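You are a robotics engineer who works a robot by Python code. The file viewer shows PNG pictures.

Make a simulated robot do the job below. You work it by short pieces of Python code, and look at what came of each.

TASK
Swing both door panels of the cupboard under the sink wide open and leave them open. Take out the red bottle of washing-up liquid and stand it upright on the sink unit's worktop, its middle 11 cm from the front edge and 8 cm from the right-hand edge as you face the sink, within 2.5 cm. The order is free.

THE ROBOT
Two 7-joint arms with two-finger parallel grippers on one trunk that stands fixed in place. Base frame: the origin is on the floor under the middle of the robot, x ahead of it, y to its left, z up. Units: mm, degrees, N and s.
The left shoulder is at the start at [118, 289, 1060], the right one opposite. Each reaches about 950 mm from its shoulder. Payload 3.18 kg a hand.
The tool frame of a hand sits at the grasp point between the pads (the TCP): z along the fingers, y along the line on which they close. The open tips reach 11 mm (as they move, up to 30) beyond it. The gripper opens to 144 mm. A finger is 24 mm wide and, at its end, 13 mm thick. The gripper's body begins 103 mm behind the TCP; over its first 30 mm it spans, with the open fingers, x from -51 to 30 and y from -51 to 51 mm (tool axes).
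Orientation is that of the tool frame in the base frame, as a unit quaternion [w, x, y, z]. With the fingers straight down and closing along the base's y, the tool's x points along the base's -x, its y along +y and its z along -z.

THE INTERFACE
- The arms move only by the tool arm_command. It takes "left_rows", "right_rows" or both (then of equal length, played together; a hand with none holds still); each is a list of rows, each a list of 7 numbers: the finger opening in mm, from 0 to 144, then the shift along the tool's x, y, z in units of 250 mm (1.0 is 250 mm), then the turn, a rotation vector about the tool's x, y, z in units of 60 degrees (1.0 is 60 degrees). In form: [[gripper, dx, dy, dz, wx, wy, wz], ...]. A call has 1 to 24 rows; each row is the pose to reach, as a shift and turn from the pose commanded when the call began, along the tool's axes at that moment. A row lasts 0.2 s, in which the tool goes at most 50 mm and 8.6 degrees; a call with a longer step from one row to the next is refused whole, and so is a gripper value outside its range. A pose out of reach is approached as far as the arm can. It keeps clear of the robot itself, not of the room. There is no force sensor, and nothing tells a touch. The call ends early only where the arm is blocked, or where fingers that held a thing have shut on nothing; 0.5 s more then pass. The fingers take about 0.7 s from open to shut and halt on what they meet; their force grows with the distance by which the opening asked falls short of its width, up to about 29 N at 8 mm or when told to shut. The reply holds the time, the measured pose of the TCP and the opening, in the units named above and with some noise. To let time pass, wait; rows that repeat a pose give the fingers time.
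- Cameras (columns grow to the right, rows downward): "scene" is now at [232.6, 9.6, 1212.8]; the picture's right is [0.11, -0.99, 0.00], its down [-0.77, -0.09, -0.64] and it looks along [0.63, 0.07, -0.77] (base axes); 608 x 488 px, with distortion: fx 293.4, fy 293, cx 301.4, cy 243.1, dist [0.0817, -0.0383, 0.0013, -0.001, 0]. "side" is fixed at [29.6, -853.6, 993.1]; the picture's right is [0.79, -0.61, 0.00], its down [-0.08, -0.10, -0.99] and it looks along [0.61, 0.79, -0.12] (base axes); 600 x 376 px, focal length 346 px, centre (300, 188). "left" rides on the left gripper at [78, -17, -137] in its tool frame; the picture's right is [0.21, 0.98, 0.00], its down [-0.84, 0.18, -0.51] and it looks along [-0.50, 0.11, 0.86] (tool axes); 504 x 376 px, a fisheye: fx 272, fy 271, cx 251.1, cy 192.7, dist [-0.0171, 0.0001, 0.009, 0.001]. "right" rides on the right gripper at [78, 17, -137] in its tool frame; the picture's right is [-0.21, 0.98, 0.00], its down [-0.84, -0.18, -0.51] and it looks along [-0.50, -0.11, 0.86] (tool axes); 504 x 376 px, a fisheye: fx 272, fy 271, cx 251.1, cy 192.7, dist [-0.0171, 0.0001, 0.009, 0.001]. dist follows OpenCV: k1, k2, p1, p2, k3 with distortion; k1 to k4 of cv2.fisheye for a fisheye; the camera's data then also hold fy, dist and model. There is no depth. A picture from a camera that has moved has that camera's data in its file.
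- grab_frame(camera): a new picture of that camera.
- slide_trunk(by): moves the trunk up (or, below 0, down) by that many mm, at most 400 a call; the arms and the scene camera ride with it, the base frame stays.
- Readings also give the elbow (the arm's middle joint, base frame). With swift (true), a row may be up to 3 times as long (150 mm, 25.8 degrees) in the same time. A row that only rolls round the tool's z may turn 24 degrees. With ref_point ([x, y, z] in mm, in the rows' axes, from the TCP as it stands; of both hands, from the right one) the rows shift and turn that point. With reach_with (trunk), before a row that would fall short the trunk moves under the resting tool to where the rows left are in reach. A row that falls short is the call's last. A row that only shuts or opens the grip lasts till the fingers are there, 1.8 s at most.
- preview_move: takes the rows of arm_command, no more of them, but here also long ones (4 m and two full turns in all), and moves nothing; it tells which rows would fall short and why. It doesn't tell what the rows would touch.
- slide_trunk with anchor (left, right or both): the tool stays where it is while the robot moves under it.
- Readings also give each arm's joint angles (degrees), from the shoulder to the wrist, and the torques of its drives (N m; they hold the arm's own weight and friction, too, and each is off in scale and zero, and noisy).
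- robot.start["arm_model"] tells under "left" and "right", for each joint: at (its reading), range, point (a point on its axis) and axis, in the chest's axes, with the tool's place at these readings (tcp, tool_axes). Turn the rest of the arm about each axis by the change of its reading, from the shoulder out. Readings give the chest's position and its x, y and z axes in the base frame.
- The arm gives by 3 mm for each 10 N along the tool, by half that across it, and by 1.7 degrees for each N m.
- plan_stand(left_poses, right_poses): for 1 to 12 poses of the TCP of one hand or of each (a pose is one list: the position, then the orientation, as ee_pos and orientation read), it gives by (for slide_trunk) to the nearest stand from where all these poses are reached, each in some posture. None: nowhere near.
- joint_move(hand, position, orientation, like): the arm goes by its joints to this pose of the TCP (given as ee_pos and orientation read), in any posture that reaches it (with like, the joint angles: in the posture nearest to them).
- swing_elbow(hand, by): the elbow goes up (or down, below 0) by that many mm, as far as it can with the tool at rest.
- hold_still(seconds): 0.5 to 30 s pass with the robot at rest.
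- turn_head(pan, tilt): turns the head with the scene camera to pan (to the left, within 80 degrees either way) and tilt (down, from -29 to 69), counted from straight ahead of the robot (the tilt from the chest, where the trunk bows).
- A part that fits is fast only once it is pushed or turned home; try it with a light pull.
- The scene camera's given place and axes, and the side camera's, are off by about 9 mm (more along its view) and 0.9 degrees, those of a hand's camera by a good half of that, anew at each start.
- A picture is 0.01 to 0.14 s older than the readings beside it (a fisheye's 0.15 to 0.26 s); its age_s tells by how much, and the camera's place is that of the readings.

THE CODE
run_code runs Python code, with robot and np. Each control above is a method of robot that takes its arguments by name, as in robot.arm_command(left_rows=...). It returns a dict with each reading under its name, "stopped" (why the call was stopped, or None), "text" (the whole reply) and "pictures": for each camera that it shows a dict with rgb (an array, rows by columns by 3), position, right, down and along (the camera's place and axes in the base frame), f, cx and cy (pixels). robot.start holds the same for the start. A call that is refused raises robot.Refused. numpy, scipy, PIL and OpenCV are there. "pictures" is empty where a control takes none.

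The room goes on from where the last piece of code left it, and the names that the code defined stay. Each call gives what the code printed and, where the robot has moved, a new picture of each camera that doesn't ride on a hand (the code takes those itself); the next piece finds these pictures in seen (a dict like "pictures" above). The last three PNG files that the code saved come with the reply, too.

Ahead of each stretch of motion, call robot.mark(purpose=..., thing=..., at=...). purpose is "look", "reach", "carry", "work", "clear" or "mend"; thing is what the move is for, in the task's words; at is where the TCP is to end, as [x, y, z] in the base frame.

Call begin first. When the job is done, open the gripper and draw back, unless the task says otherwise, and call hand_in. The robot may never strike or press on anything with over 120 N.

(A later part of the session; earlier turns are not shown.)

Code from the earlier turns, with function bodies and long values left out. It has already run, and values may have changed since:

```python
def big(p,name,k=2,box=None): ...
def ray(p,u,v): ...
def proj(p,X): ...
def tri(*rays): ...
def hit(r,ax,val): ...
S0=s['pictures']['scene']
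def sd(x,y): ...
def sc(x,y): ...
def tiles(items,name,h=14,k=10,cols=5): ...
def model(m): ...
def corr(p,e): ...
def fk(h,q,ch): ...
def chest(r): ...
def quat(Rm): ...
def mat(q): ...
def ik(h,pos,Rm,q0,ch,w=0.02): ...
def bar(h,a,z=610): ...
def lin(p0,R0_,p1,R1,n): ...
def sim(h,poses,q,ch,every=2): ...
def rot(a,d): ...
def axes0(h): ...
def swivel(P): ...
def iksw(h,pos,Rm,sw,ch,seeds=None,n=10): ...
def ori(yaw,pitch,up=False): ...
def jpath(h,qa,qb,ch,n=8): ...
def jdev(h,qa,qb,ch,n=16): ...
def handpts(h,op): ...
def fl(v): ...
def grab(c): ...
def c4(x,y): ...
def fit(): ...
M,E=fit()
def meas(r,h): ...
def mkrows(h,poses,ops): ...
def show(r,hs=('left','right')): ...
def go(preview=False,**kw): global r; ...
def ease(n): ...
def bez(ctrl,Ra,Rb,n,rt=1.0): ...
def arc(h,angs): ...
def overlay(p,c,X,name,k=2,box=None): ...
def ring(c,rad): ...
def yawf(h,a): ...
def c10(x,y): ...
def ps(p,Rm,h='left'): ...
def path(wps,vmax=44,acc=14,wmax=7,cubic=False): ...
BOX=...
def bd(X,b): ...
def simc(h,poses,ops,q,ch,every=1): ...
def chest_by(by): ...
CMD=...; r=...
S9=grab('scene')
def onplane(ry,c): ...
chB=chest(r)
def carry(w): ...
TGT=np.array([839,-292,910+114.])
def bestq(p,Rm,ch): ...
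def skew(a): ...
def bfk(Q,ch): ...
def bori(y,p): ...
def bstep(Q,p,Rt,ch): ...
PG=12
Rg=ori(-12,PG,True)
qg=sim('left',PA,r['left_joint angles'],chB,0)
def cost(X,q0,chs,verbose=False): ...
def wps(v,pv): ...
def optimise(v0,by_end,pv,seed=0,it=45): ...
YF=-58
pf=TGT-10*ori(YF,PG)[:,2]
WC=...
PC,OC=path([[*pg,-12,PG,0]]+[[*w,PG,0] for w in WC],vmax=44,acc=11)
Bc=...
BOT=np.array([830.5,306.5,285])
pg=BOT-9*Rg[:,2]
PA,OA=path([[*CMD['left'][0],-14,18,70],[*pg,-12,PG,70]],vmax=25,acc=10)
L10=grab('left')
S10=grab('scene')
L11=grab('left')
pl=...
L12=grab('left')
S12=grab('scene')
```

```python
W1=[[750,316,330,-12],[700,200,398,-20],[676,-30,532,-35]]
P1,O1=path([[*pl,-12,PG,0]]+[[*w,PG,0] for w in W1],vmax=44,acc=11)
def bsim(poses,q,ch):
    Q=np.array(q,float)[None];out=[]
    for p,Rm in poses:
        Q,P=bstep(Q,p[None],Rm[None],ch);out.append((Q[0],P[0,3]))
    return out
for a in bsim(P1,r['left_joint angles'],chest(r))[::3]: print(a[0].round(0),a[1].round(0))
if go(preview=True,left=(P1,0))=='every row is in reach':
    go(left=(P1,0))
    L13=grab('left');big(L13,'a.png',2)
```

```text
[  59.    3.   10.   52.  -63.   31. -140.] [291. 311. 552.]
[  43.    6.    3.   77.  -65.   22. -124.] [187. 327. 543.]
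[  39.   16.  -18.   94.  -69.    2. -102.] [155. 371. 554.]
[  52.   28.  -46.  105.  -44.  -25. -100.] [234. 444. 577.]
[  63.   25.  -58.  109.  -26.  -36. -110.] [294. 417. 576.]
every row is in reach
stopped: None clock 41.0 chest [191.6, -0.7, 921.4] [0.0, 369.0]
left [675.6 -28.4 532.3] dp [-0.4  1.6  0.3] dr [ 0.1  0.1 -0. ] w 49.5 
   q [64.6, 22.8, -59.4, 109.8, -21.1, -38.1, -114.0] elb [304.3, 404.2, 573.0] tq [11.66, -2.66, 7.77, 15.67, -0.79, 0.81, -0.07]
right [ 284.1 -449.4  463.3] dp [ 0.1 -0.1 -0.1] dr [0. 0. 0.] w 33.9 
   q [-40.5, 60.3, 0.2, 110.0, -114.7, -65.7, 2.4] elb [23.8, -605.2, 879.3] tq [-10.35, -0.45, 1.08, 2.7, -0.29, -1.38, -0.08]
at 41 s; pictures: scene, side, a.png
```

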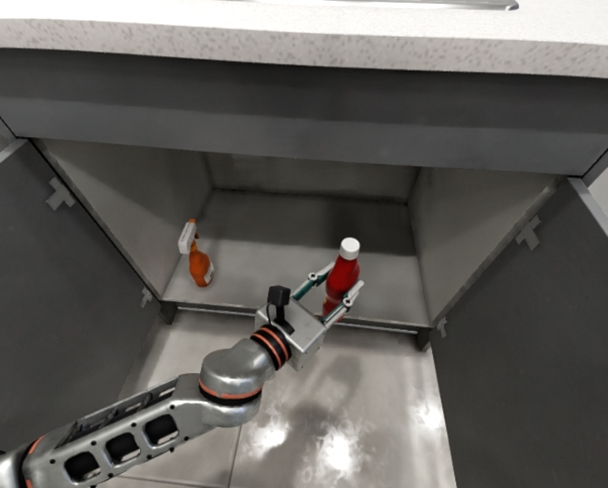

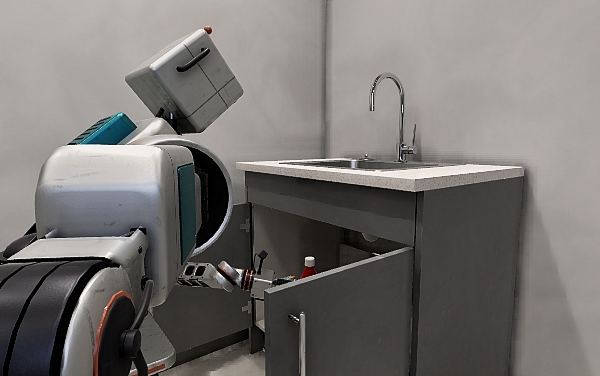

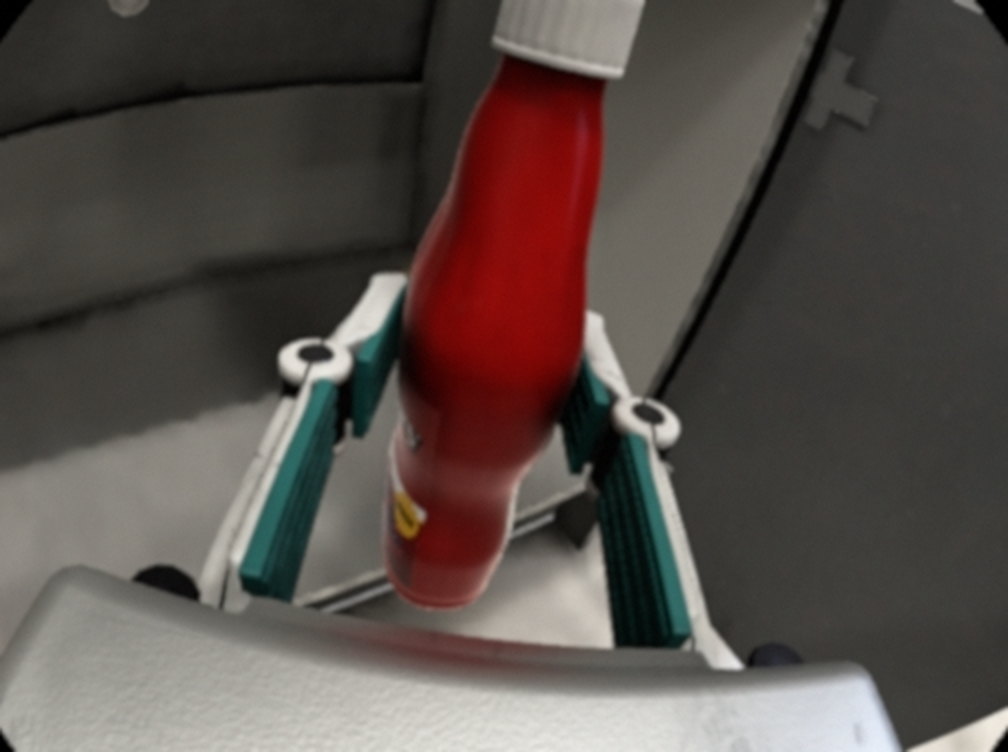

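```python
chB=chest(r); q13=np.array(r['left_joint angles']); p13=CMD['left'][0]
cands={'a':[[670,-140,600,-38],[650,-205,720,-52],[625,-225,860,-70],[622,-230,1000,-75],[645,-232,1068,-73]],
'b':[[668,-150,600,-40],[640,-215,720,-58],[605,-235,860,-78],[600,-235,1000,-82],[635,-235,1068,-77]],
'c':[[668,-150,595,-38],[645,-220,720,-55],[590,-240,860,-82],[580,-240,990,-87],[630,-238,1068,-78]],
'd':[[668,-150,595,-38],[645,-220,720,-55],[600,-215,860,-80],[590,-190,990,-82],[640,-190,1068,-74]]}
for k,w in cands.items():
    Pk,_=path([[*p13,-35,PG,0]]+[[*x,PG,0] for x in w+[[720,-245,1085,-67],[pf[0]-14,pf[1]+6,1072,YF-1],[pf[0],pf[1],pf[2]+25,YF]]],vmax=44,acc=11)
    o=bsim(Pk,q13,chB);print(k,len(Pk))
    for i in list(range(1,len(o),2))+[len(o)-1]: print('  ',Pk[i][0].round(0),o[i][0].round(0),o[i][1].round(0))
    sim('left',Pk,q13,chB,0)
    go(preview=True,left=(Pk[-24:],0))
```

```text
a 23
   [676. -56. 542.] [  66.   19.  -60.  109.  -20.  -41. -115.] [314. 381. 570.]
   [ 672. -116.  578.] [  70.   12.  -63.  108.  -14.  -48. -118.] [340. 335. 570.]
   [ 664. -172.  642.] [  77.    6.  -65.  109.   -1.  -55. -123.] [382. 299. 587.]
   [ 650. -205.  720.] [  89.    5.  -65.  113.   18.  -60. -128.] [441. 290. 628.]
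   [ 633. -220.  802.] [ 103.    6.  -64.  114.   40.  -59. -134.] [502. 298. 695.]
   [ 624. -226.  887.] [ 116.    6.  -61.  112.   58.  -57. -137.] [543. 299. 770.]
   [ 622. -229.  972.] [ 128.    5.  -58.  107.   72.  -59. -139.] [564. 291. 842.]
   [ 636. -231. 1056.] [ 138.    2.  -54.   99.   81.  -62. -140.] [570. 277. 909.]
   [ 712. -243. 1085.] [ 142.   -2.  -53.   84.   81.  -61. -145.] [567. 251. 935.]
   [ 791. -267. 1079.] [ 144.   -9.  -53.   66.   77.  -56. -153.] [559. 209. 946.]
   [ 830. -282. 1059.] [ 144.  -13.  -54.   56.   75.  -51. -158.] [551. 181. 946.]
   [ 834. -284. 1051.] [ 143.  -13.  -54.   56.   74.  -50. -158.] [551. 179. 942.]
[ 834. -284. 1051.] q [ 138.  -18.  -41.   56.   66.  -58. -162.] elb [544. 153. 914.] wr [ 704.  -76. 1103.] err 0.0
every row is in reach
b 24
   [676. -56. 541.] [  66.   19.  -60.  108.  -20.  -40. -115.] [314. 381. 570.]
   [ 672. -117.  573.] [  70.   12.  -64.  107.  -15.  -46. -118.] [341. 337. 571.]
   [ 662. -175.  632.] [  78.    7.  -67.  108.   -1.  -52. -123.] [386. 306. 590.]
   [ 643. -211.  706.] [  91.    7.  -69.  111.   19.  -54. -129.] [452. 305. 638.]
   [ 621. -228.  784.] [ 107.    9.  -70.  113.   41.  -49. -135.] [514. 316. 714.]
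   [ 605. -235.  866.] [ 122.   10.  -70.  111.   61.  -43. -142.] [553. 323. 804.]
   [ 601. -235.  950.] [ 134.   10.  -68.  107.   76.  -43. -145.] [567. 322. 879.]
   [ 608. -235. 1033.] [ 144.    8.  -65.  101.   88.  -45. -147.] [567. 314. 943.]
   [ 673. -238. 1080.] [ 150.    5.  -64.   90.   88.  -48. -144.] [562. 296. 979.]
   [ 755. -254. 1084.] [ 151.   -0.  -66.   75.   84.  -47. -147.] [559. 259. 987.]
   [ 819. -277. 1072.] [ 151.   -8.  -66.   58.   84.  -44. -155.] [552. 208. 986.]
   [ 834. -284. 1051.] [ 150.  -10.  -67.   56.   82.  -41. -156.] [551. 197. 976.]
   [ 834. -284. 1051.] [ 150.  -10.  -67.   56.   82.  -41. -156.] [551. 197. 976.]
[ 834. -284. 1051.] q [ 148.  -11.  -64.   56.   80.  -44. -156.] elb [552. 194. 968.] wr [ 704.  -76. 1103.] err 0.0
every row is in reach
c 25
   [675. -56. 540.] [  66.   19.  -60.  108.  -21.  -40. -115.] [313. 380. 570.]
   [ 672. -119.  570.] [  69.   11.  -63.  106.  -16.  -47. -118.] [336. 331. 568.]
   [ 663. -178.  629.] [  76.    5.  -66.  107.   -5.  -54. -123.] [374. 291. 583.]
   [ 649. -216.  704.] [  88.    4.  -67.  110.   15.  -57. -129.] [437. 285. 624.]
   [ 625. -231.  771.] [ 102.    7.  -68.  112.   37.  -53. -135.] [496. 302. 686.]
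   [ 596. -239.  834.] [ 117.    9.  -70.  111.   59.  -43. -146.] [541. 319. 768.]
   [ 584. -240.  918.] [ 130.   10.  -69.  108.   78.  -40. -152.] [564. 321. 851.]
   [ 581. -240. 1002.] [ 140.    8.  -66.  103.   91.  -43. -155.] [569. 314. 917.]
   [ 631. -238. 1068.] [ 148.    7.  -64.   95.   91.  -47. -147.] [564. 305. 970.]
   [ 713. -244. 1085.] [ 151.    3.  -66.   83.   86.  -48. -144.] [560. 281. 987.]
   [ 792. -266. 1079.] [ 152.   -4.  -67.   66.   84.  -45. -150.] [556. 233. 988.]
   [ 830. -282. 1059.] [ 151.   -9.  -67.   56.   83.  -42. -156.] [551. 200. 981.]
   [ 834. -284. 1051.] [ 150.  -10.  -68.   56.   82.  -41. -156.] [551. 198. 977.]
[ 834. -284. 1051.] q [ 147.  -11.  -61.   56.   78.  -45. -157.] elb [552. 190. 960.] wr [ 704.  -76. 1103.] err 0.0
every row is in reach
d 25
   [675. -56. 540.] [  66.   19.  -60.  108.  -21.  -40. -115.] [313. 380. 570.]
   [ 671. -119.  571.] [  69.   11.  -63.  106.  -16.  -47. -118.] [336. 330. 568.]
   [ 663. -180.  629.] [  76.    4.  -66.  107.   -5.  -54. -122.] [374. 289. 583.]
   [ 649. -218.  703.] [  88.    3.  -67.  110.   15.  -57. -129.] [436. 283. 624.]
   [ 627. -219.  772.] [ 102.    8.  -67.  113.   38.  -52. -136.] [497. 313. 689.]
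   [ 603. -216.  841.] [ 118.   13.  -70.  113.   61.  -42. -146.] [541. 342. 776.]
   [ 593. -202.  924.] [ 129.   15.  -67.  114.   75.  -44. -146.] [559. 352. 846.]
   [ 593. -190. 1008.] [ 139.   15.  -63.  111.   87.  -47. -146.] [563. 356. 912.]
   [ 646. -191. 1071.] [ 147.   13.  -62.  101.   88.  -51. -141.] [562. 341. 961.]
   [ 713. -241. 1085.] [ 149.    3.  -63.   84.   85.  -50. -144.] [563. 279. 977.]
   [ 791. -268. 1079.] [ 150.   -5.  -64.   66.   83.  -47. -151.] [557. 228. 980.]
   [ 830. -282. 1059.] [ 149.  -10.  -65.   56.   82.  -44. -156.] [552. 197. 974.]
   [ 834. -284. 1051.] [ 149.  -10.  -65.   56.   81.  -43. -156.] [552. 195. 970.]
[ 834. -284. 1051.] q [ 152.   -9.  -72.   56.   85.  -39. -155.] elb [550. 202. 988.] wr [ 704.  -76. 1103.] err 0.0
every row is in reach
at 41 s; pictures: scene, side
```

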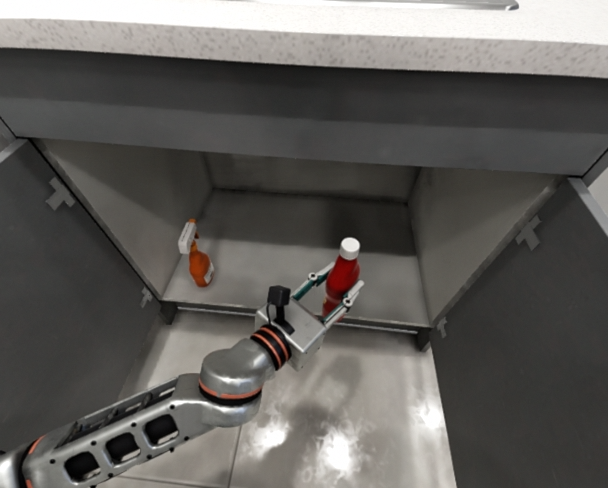

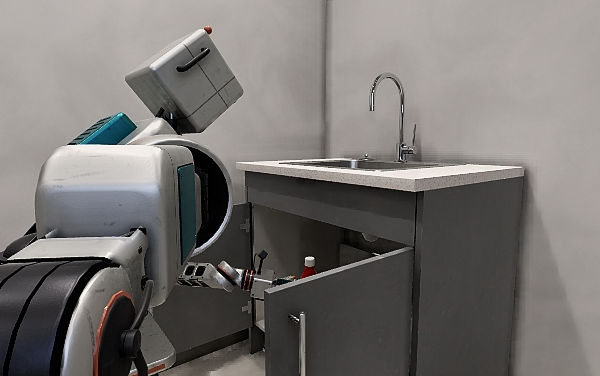

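```python
P2,_=path([[*p13,-35,PG,0]]+[[*x,PG,0] for x in cands['b']+[[720,-245,1085,-67],[770,-259,1082,-63]]],vmax=44,acc=11)
def bclear(PC): return np.round([min(bd(np.array([p+10*Rm[:,2]+[0,0,z]+ori(np.degrees(np.arctan2(Rm[1,2],Rm[0,2])),0)@[0,27*np.sin(t),47*np.cos(t)] for z in np.linspace(-114,105,12) for t in np.linspace(0,6.28,16)]),BOX[b]).min() for b in('top','apron','Rdoor')) for p,Rm in PC])
print(len(P2),bclear(P2),S9['along'])
if bclear(P2).min()>35 and go(preview=True,left=(P2,0))=='every row is in reach':
    robot.mark(purpose='carry',thing='red bottle of washing-up liquid',at=fl(pf))
    go(left=(P2,0))
    L14=grab('left');D14=grab('side');big(L14,'a.png',2);big(D14,'b.png',4,(230,30,530,220))
```

```text
22 [105. 100.  90.  76.  62.  63.  75.  70.  58.  50.  43.  44.  72.  99. 100.  91.  76.  58.  59.  58.  57.  56.] [ 0.6  0.1 -0.8]
every row is in reach
stopped: None clock 45.8 chest [190.1, 0.3, 922.5] [0.0, 369.0]
left [ 771.  -257.7 1081.2] dp [ 1.   1.3 -0.8] dr [-0.2 -0.1  0. ] w 49.5 
   q [149.8, -2.4, -64.4, 71.3, 83.9, -47.6, -149.2] elb [557.4, 243.0, 979.1] tq [22.3, 1.74, 16.68, 0.19, -0.47, 1.61, -0.02]
right [ 284.1 -449.4  463.2] dp [ 0.1 -0.1 -0.2] dr [-0.1  0.1  0.1] w 33.9 
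   q [-40.5, 60.3, 0.0, 109.9, -114.8, -65.6, 2.4] elb [20.8, -604.8, 876.7] tq [-9.9, -0.14, -0.13, 2.61, -0.36, -1.43, 0.02]
at 46 s; pictures: scene, side, a.png, b.png
```

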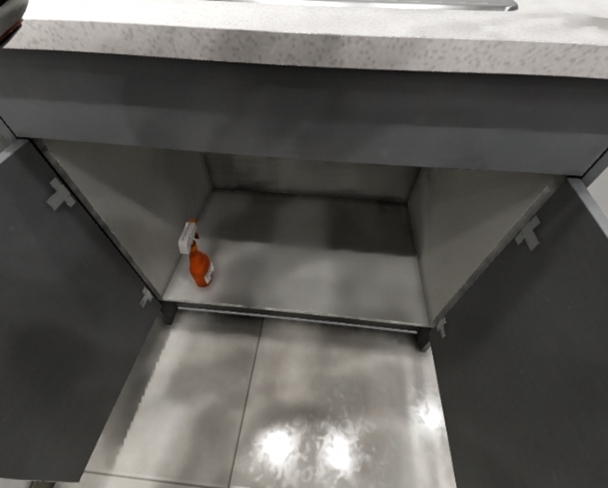

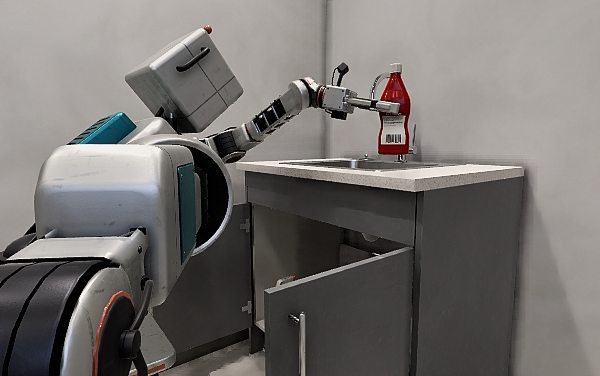

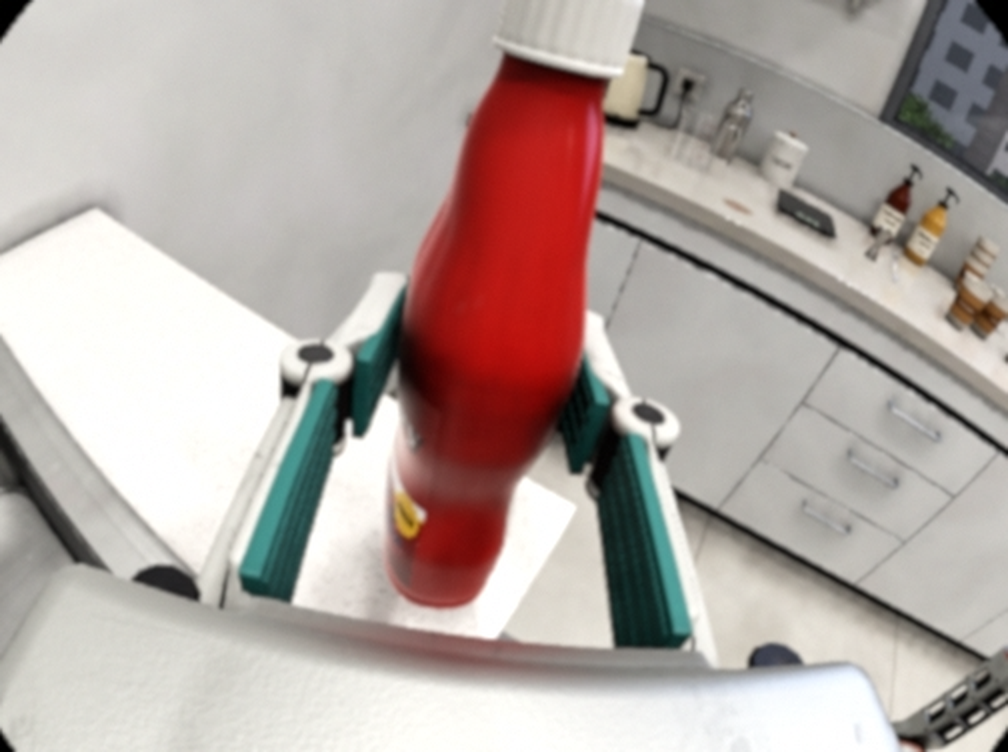

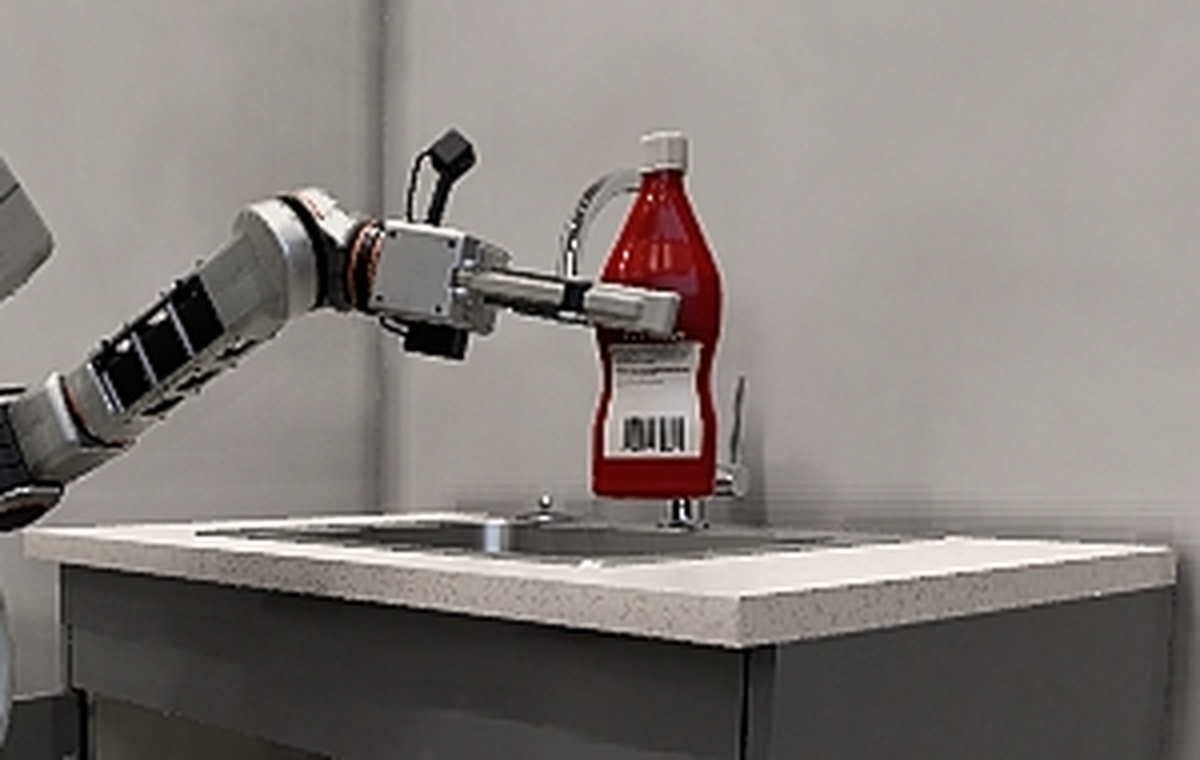

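```python
d14=corr(D14,E['D']);l14=corr(L14,E['L']);p14,R14=meas(r,'left')
def d4(x,y): return (230+(x+.5)/4-.5,30+(y+.5)/4-.5)
print('corner',tri(ray(l14,*sc(576,507)),ray(d14,414.2,178.7),ray(corr(S0,E['S']),561.4,143.7)),hit(ray(l14,*sc(576,507)),2,910),'back',hit(ray(l14,*sc(98,208)),2,910))
n=R14[:,1]
for k,uv in dict(captop=(664,132),baseL=(592,495),baseR=(714,495),baseM=(653,497),tip=(682,311)).items():
    X=onplane(ray(d14,*d4(*uv)),p14+(26*n if k=='tip' else 0));print(k,X,ori(-63,0,True).T@(X-p14))
# tilt in the grip from the hand pictures: before closing (upright) and now
for nm,P_,pts_ in(('before',L10,((475,41),(606,70),(392,585),(487,590))),('now',L14,((495,41),(624,74),(391,583),(486,590)))):
    c=corr(P_,E['L']); yw=-12 if nm=='before' else -63; F=ori(yw,0,True); n=F[:,2]; p0=np.array([820.1,307.4,286.5]) if nm=='before' else p14
    X=[F.T@(onplane(ray(c,*sc(*u)),p0+(11 if i<2 else -10)*n)-p0) for i,u in enumerate(pts_)];print(nm,(X[0]+X[1])/2,(X[2]+X[3])/2,X[1]-X[0])
```

```text
corner (array([ 728.3, -371.3,  909.8]), [2.0, 1.2, 1.0]) [ 727.9 -368.6  910. ] back [1341.4 -369.3  910. ]
captop [ 777.6 -270.4 1196.2] [115.   -0.1  14.3]
baseL [ 759.4 -235.2  965.7] [-115.5    0.1  -25.3]
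baseR [ 795.2 -305.5  966.6] [-114.6    0.1   53.6]
baseM [ 777.7 -271.   964.8] [-116.4    0.1   14.9]
tip [ 763.2 -299.7 1081.5] [ 0.3 26.  33.9]
before [88.2 -2.9 11. ] [-128.5    3.9  -10. ] [ 0.1 31.1 -0. ]
now [88.2  1.3 11. ] [-129.1    4.4  -10. ] [-0.3 30.9 -0. ]
at 46 s; pictures: none, as the robot has not moved
```

```python
TG=np.array([838.4,-290.7,1024.3])
def place(YF):
    f=ori(YF,0)[:,2]; pf=TG-12*f
    P,_=path([[*CMD['left'][0],-63,PG,0],[pf[0]-18,pf[1]+6,1070,YF-1,PG,0],[pf[0]-1,pf[1],1045,YF,PG,0],[pf[0],pf[1],1031,YF,PG,0]],vmax=24,acc=8)
    P+=[(pf+[0,0,3],P[-1][1]),(pf,P[-1][1])]
    return [(p,rot(f,-1.06*min(1,(i+1)/4))@Rm) for i,(p,Rm) in enumerate(P)]
for YF in(-55,-58,-61):
    P3=place(YF);print(YF,len(P3),bsim(P3,r['left_joint angles'],chest(r))[-1]);go(preview=True,left=(P3,0))
```

```text
-55 9 (array([ 146.7,   -8.5,  -68.7,   61.1,   71.4,  -41.8, -144. ]), array([554.9, 206.1, 958.9]))
every row is in reach
-58 9 (array([ 145.9,   -8.5,  -67.1,   59.4,   77.6,  -40.8, -152.8]), array([555.6, 206.4, 954.8]))
every row is in reach
-61 9 (array([ 145. ,   -8.9,  -65. ,   57.2,   84.3,  -40.8, -162. ]), array([555.8, 204.8, 950.4]))
every row is in reach
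at 46 s; pictures: scene, side
```

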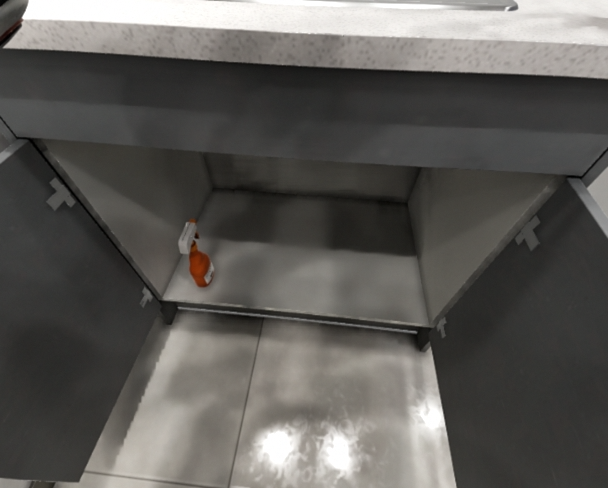

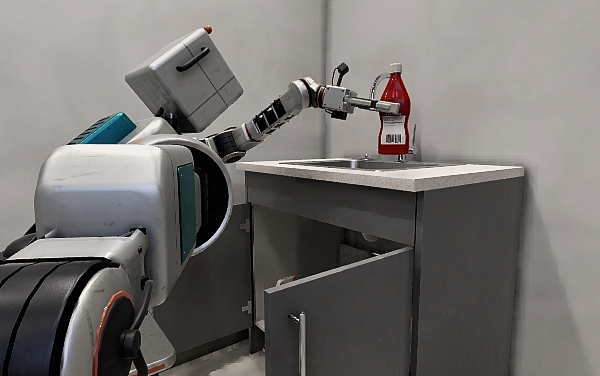

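```python
YF=-57;P3=place(YF)
robot.mark(purpose='carry',thing='red bottle of washing-up liquid',at=fl(P3[-1][0]))
go(left=(P3,0))
L15=grab('left');D15=grab('side');big(L15,'a.png',2)
overlay(D15,'D',[[838.4,-290.7,910],[728.3,-370.6,910]],'b.png',6,(330,60,530,210))
```

```text
stopped: None clock 48.0 chest [189.8, 0.4, 922.0] [0.0, 369.0]
left [ 829.8 -277.7 1028.8] dp [-2.1  2.9  4.5] dr [-0.5 -0.2  0.2] w 49.5 
   q [152.7, -6.0, -78.3, 61.1, 79.8, -33.7, -145.8] elb [552.4, 221.2, 990.8] tq [18.78, 2.54, 10.64, -0.82, -0.01, 0.28, 0.01]
right [ 283.9 -449.3  463.5] dp [-0.1  0.   0.1] dr [0. 0. 0.] w 33.9 
   q [-40.5, 60.3, 0.1, 110.0, -114.7, -65.7, 2.4] elb [27.0, -605.0, 879.2] tq [-9.3, -1.45, -0.14, 2.62, -0.28, -1.31, 0.04]
at 48 s; pictures: scene, side, a.png, b.png
```

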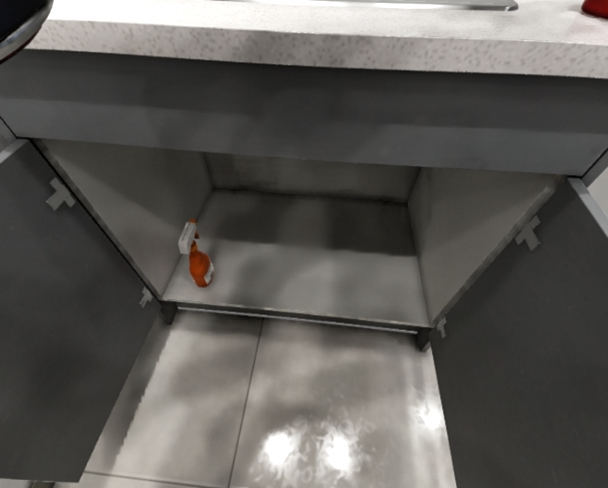

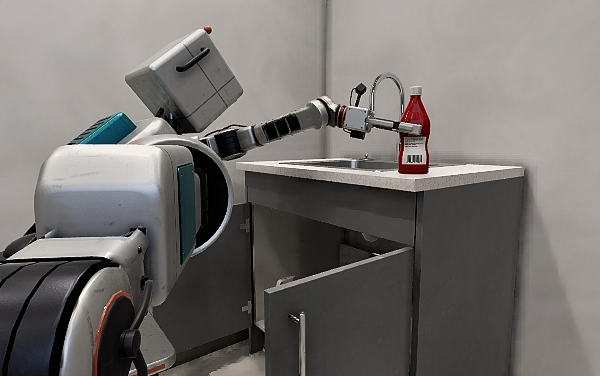

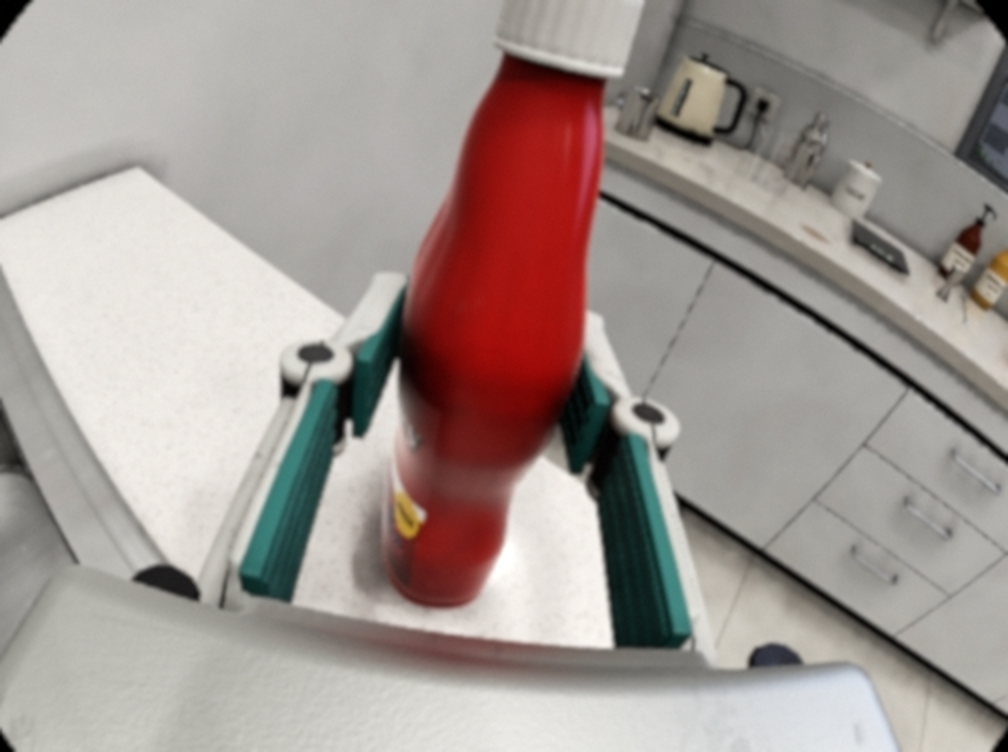

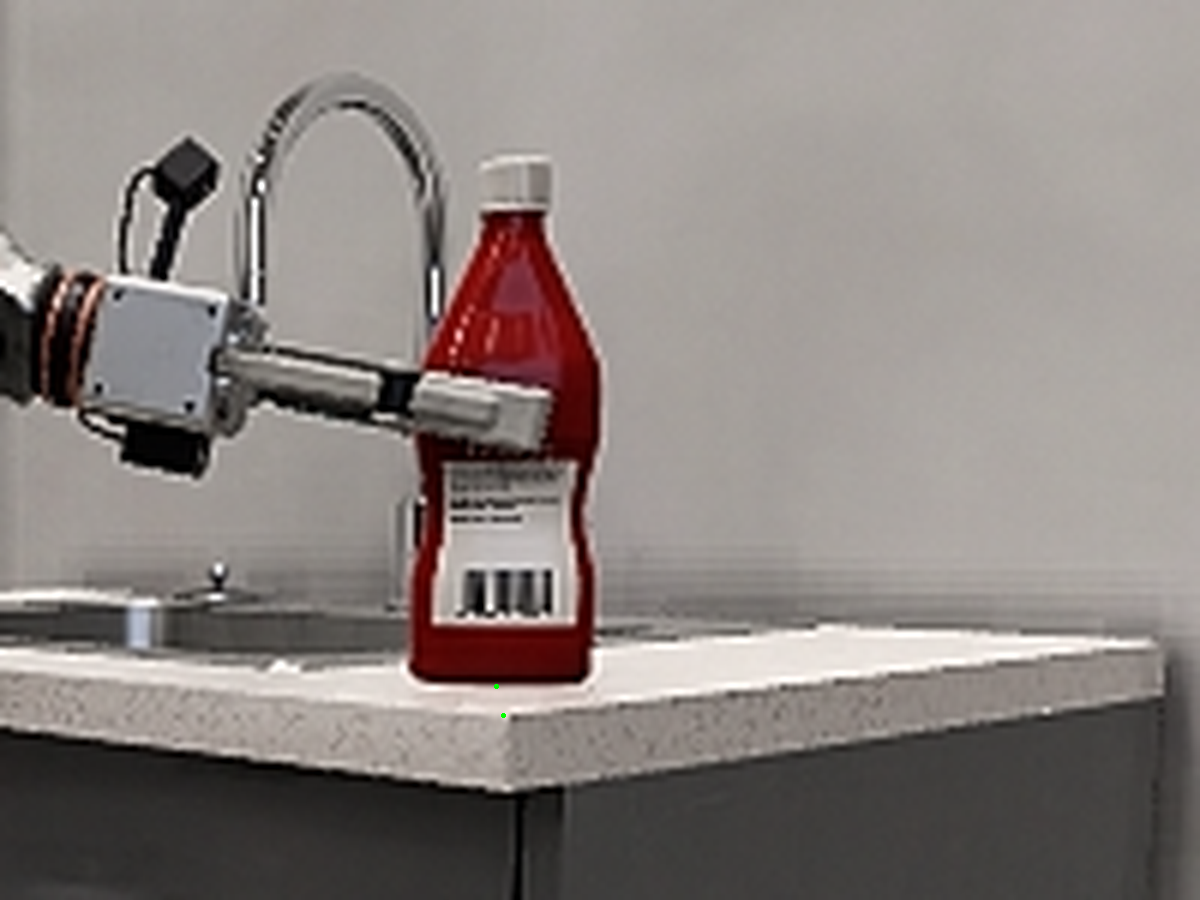

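```python
p0,R0c=CMD['left']; f=ori(YF,0)[:,2]; pm=meas(r,'left')[0]; ph=p0+.5*(pm-p0)
P4=[(ph,R0c),(ph,R0c),(ph,R0c)]+[(pm-d*f+[0,0,d*.22],R0c) for d in(8,25,52,88,125,155,173,180)]
O4=[54,68,90]+[90]*8
print(bsim(P4,r['left_joint angles'],chest(r))[-1])
if go(preview=True,left=(P4,O4))=='every row is in reach':
    robot.mark(purpose='clear',thing='red bottle of washing-up liquid',at=fl(P4[-1][0]))
    go(left=(P4,O4))
    L16=grab('left');D16=grab('side');S16=grab('scene');big(L16,'a.png',2)
    overlay(D16,'D',[[838.4,-290.7,910],[728.3,-370.6,910]],'b.png',6,(330,60,530,210));big(S16,'c.png',2)
```

```text
(array([ 157.1,   21.4,  -75.8,  100.4,   77.2,  -45.1, -123.9]), array([ 535.3,  393.8, 1015.1]))
every row is in reach
stopped: None clock 51.0 chest [189.9, 0.4, 922.2] [0.0, 369.0]
left [ 731.3 -126.3 1071.1] dp [-0.5  0.4  2.7] dr [-0.1  0.1 -0. ] w 90.1 
   q [154.0, 20.7, -71.7, 100.5, 77.6, -48.9, -124.8] elb [547.1, 387.3, 1000.6] tq [18.99, 0.92, 14.74, -3.16, -0.41, 0.57, -0.06]
right [ 284.  -449.3  463.3] dp [ 0.   0.  -0.1] dr [0. 0. 0.] w 33.9 
   q [-40.5, 60.3, 0.0, 110.0, -114.7, -65.6, 2.4] elb [23.0, -604.0, 876.5] tq [-10.43, -0.9, 0.91, 3.17, -0.26, -1.35, -0.13]
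at 51 s; pictures: scene, side, a.png, b.png, c.png
```

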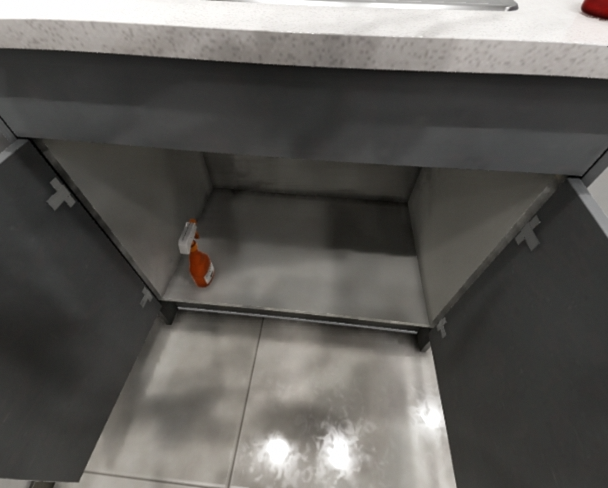

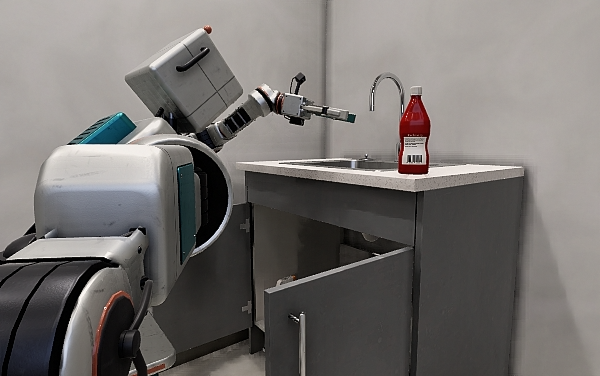

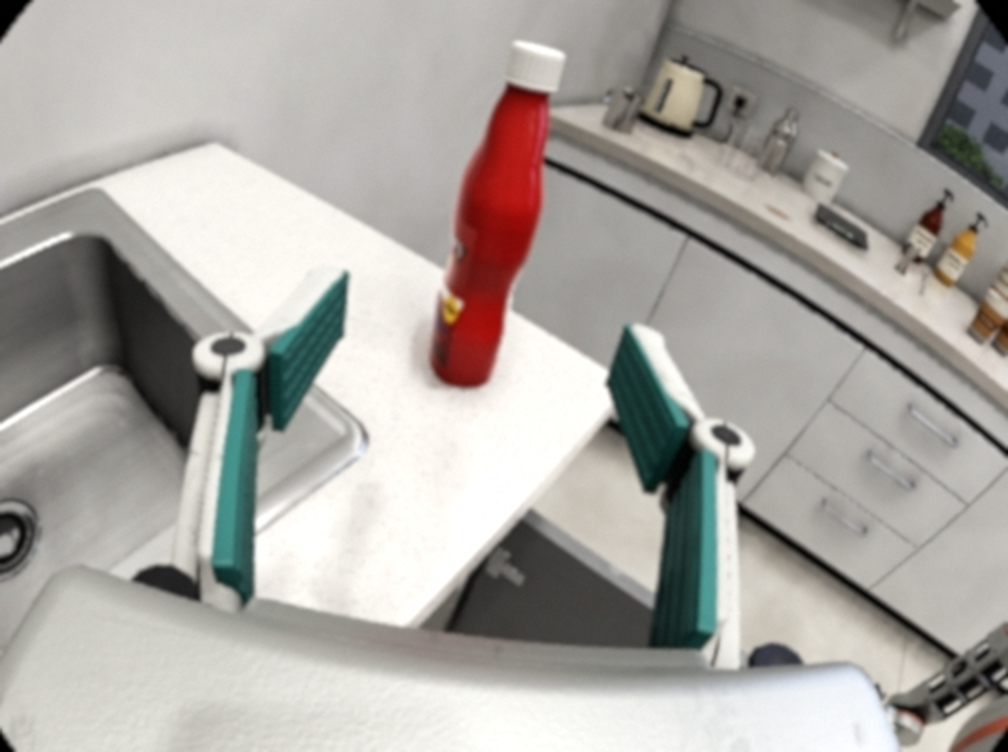

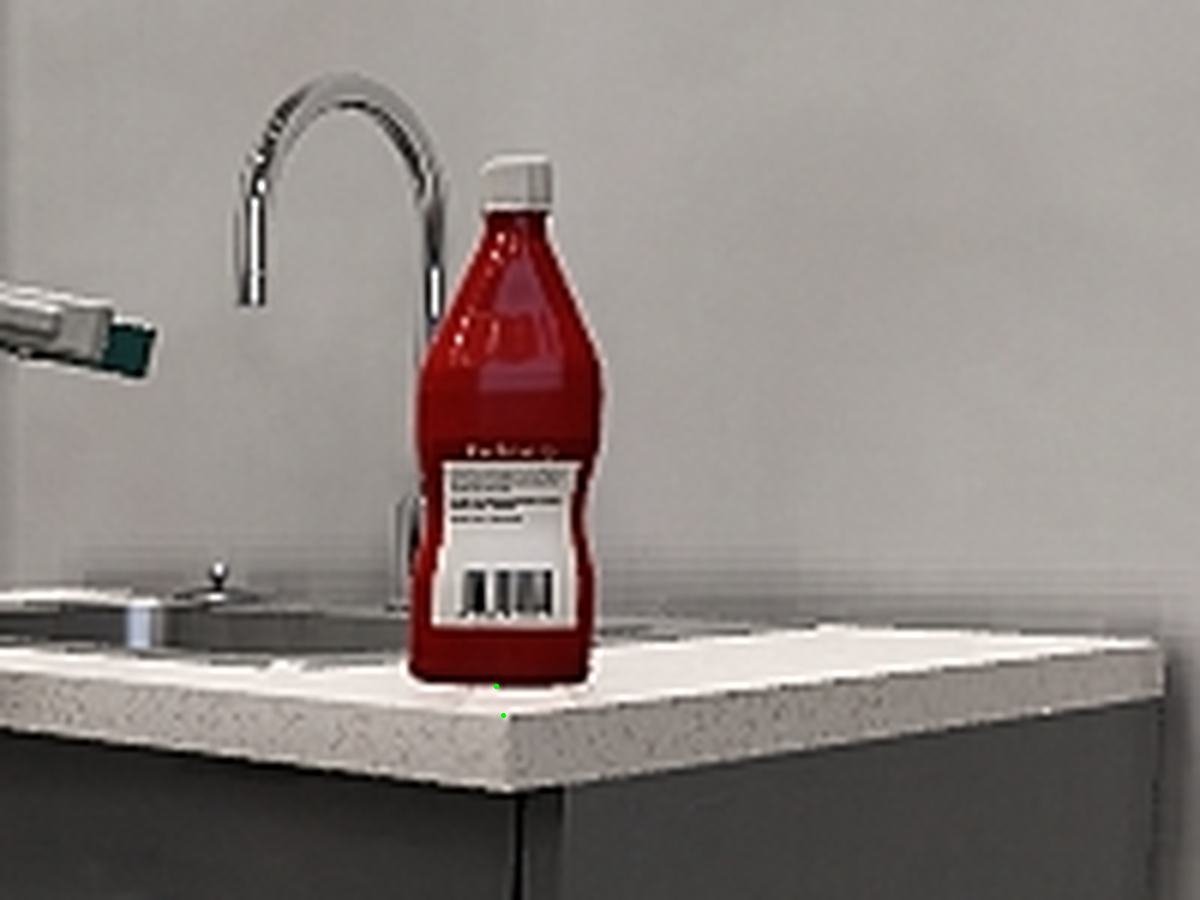

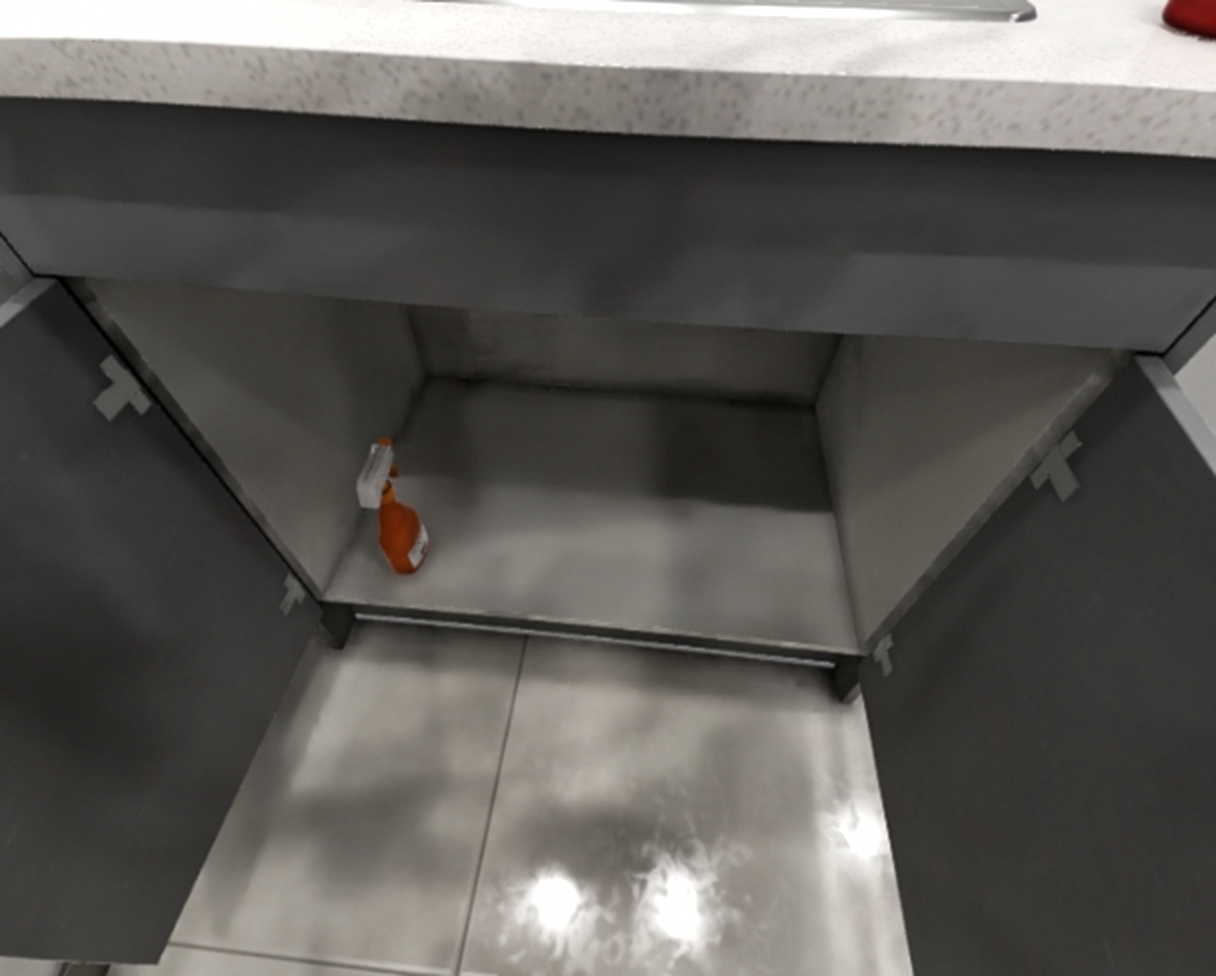

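```python
l16,d16,s16=corr(L16,E['L']),corr(D16,E['D']),corr(S16,E['S'])
c=tri(ray(l16,*sc(536,68)),ray(d16,330+518.5/6-.5,60+183.5/6-.5));print('cap',c)
fe=[hit(ray(l16,*sc(*u)),2,910) for u in((600,416),(520,500),(420,612))];re=[hit(ray(l16,*sc(*u)),2,910) for u in((440,267),(540,327),(600,365))]
print(fe,re);print('from front',c[0][0]-np.mean(fe,0)[0],c[0][0]-728.3,'from right',c[0][1]-np.mean(re,0)[1],c[0][1]+371)
a=hit(ray(s16,*sc(158,962)),2,153);print('left door corner',a,90+np.degrees(np.arctan2(a[1]-492,769-a[0])))
b=hit(ray(d16,268.5,293),2,732);print('right door corner',b,90+np.degrees(np.arctan2(-350-b[1],769-b[0])))
```

```text
cap (array([ 833.3, -294.3, 1127. ]), [3.2, 3.2])
[array([ 722.2, -316.8,  910. ]), array([ 724.6, -213.1,  910. ]), array([ 722.1, -117.3,  910. ])] [array([ 921.5, -369.6,  910. ]), array([ 810., -370.,  910.]), array([ 749.6, -369.3,  910. ])]
from front 110.33333333333326 105.0 from right 75.33333333333337 76.69999999999999
left door corner [342.9 496.8 153. ] 90.64540743786141
right door corner [ 336.2 -355.2  732. ] 90.68836348986927
at 51 s; pictures: none, as the robot has not moved
```

Request:
hand_in()

```text
Handed in.
```

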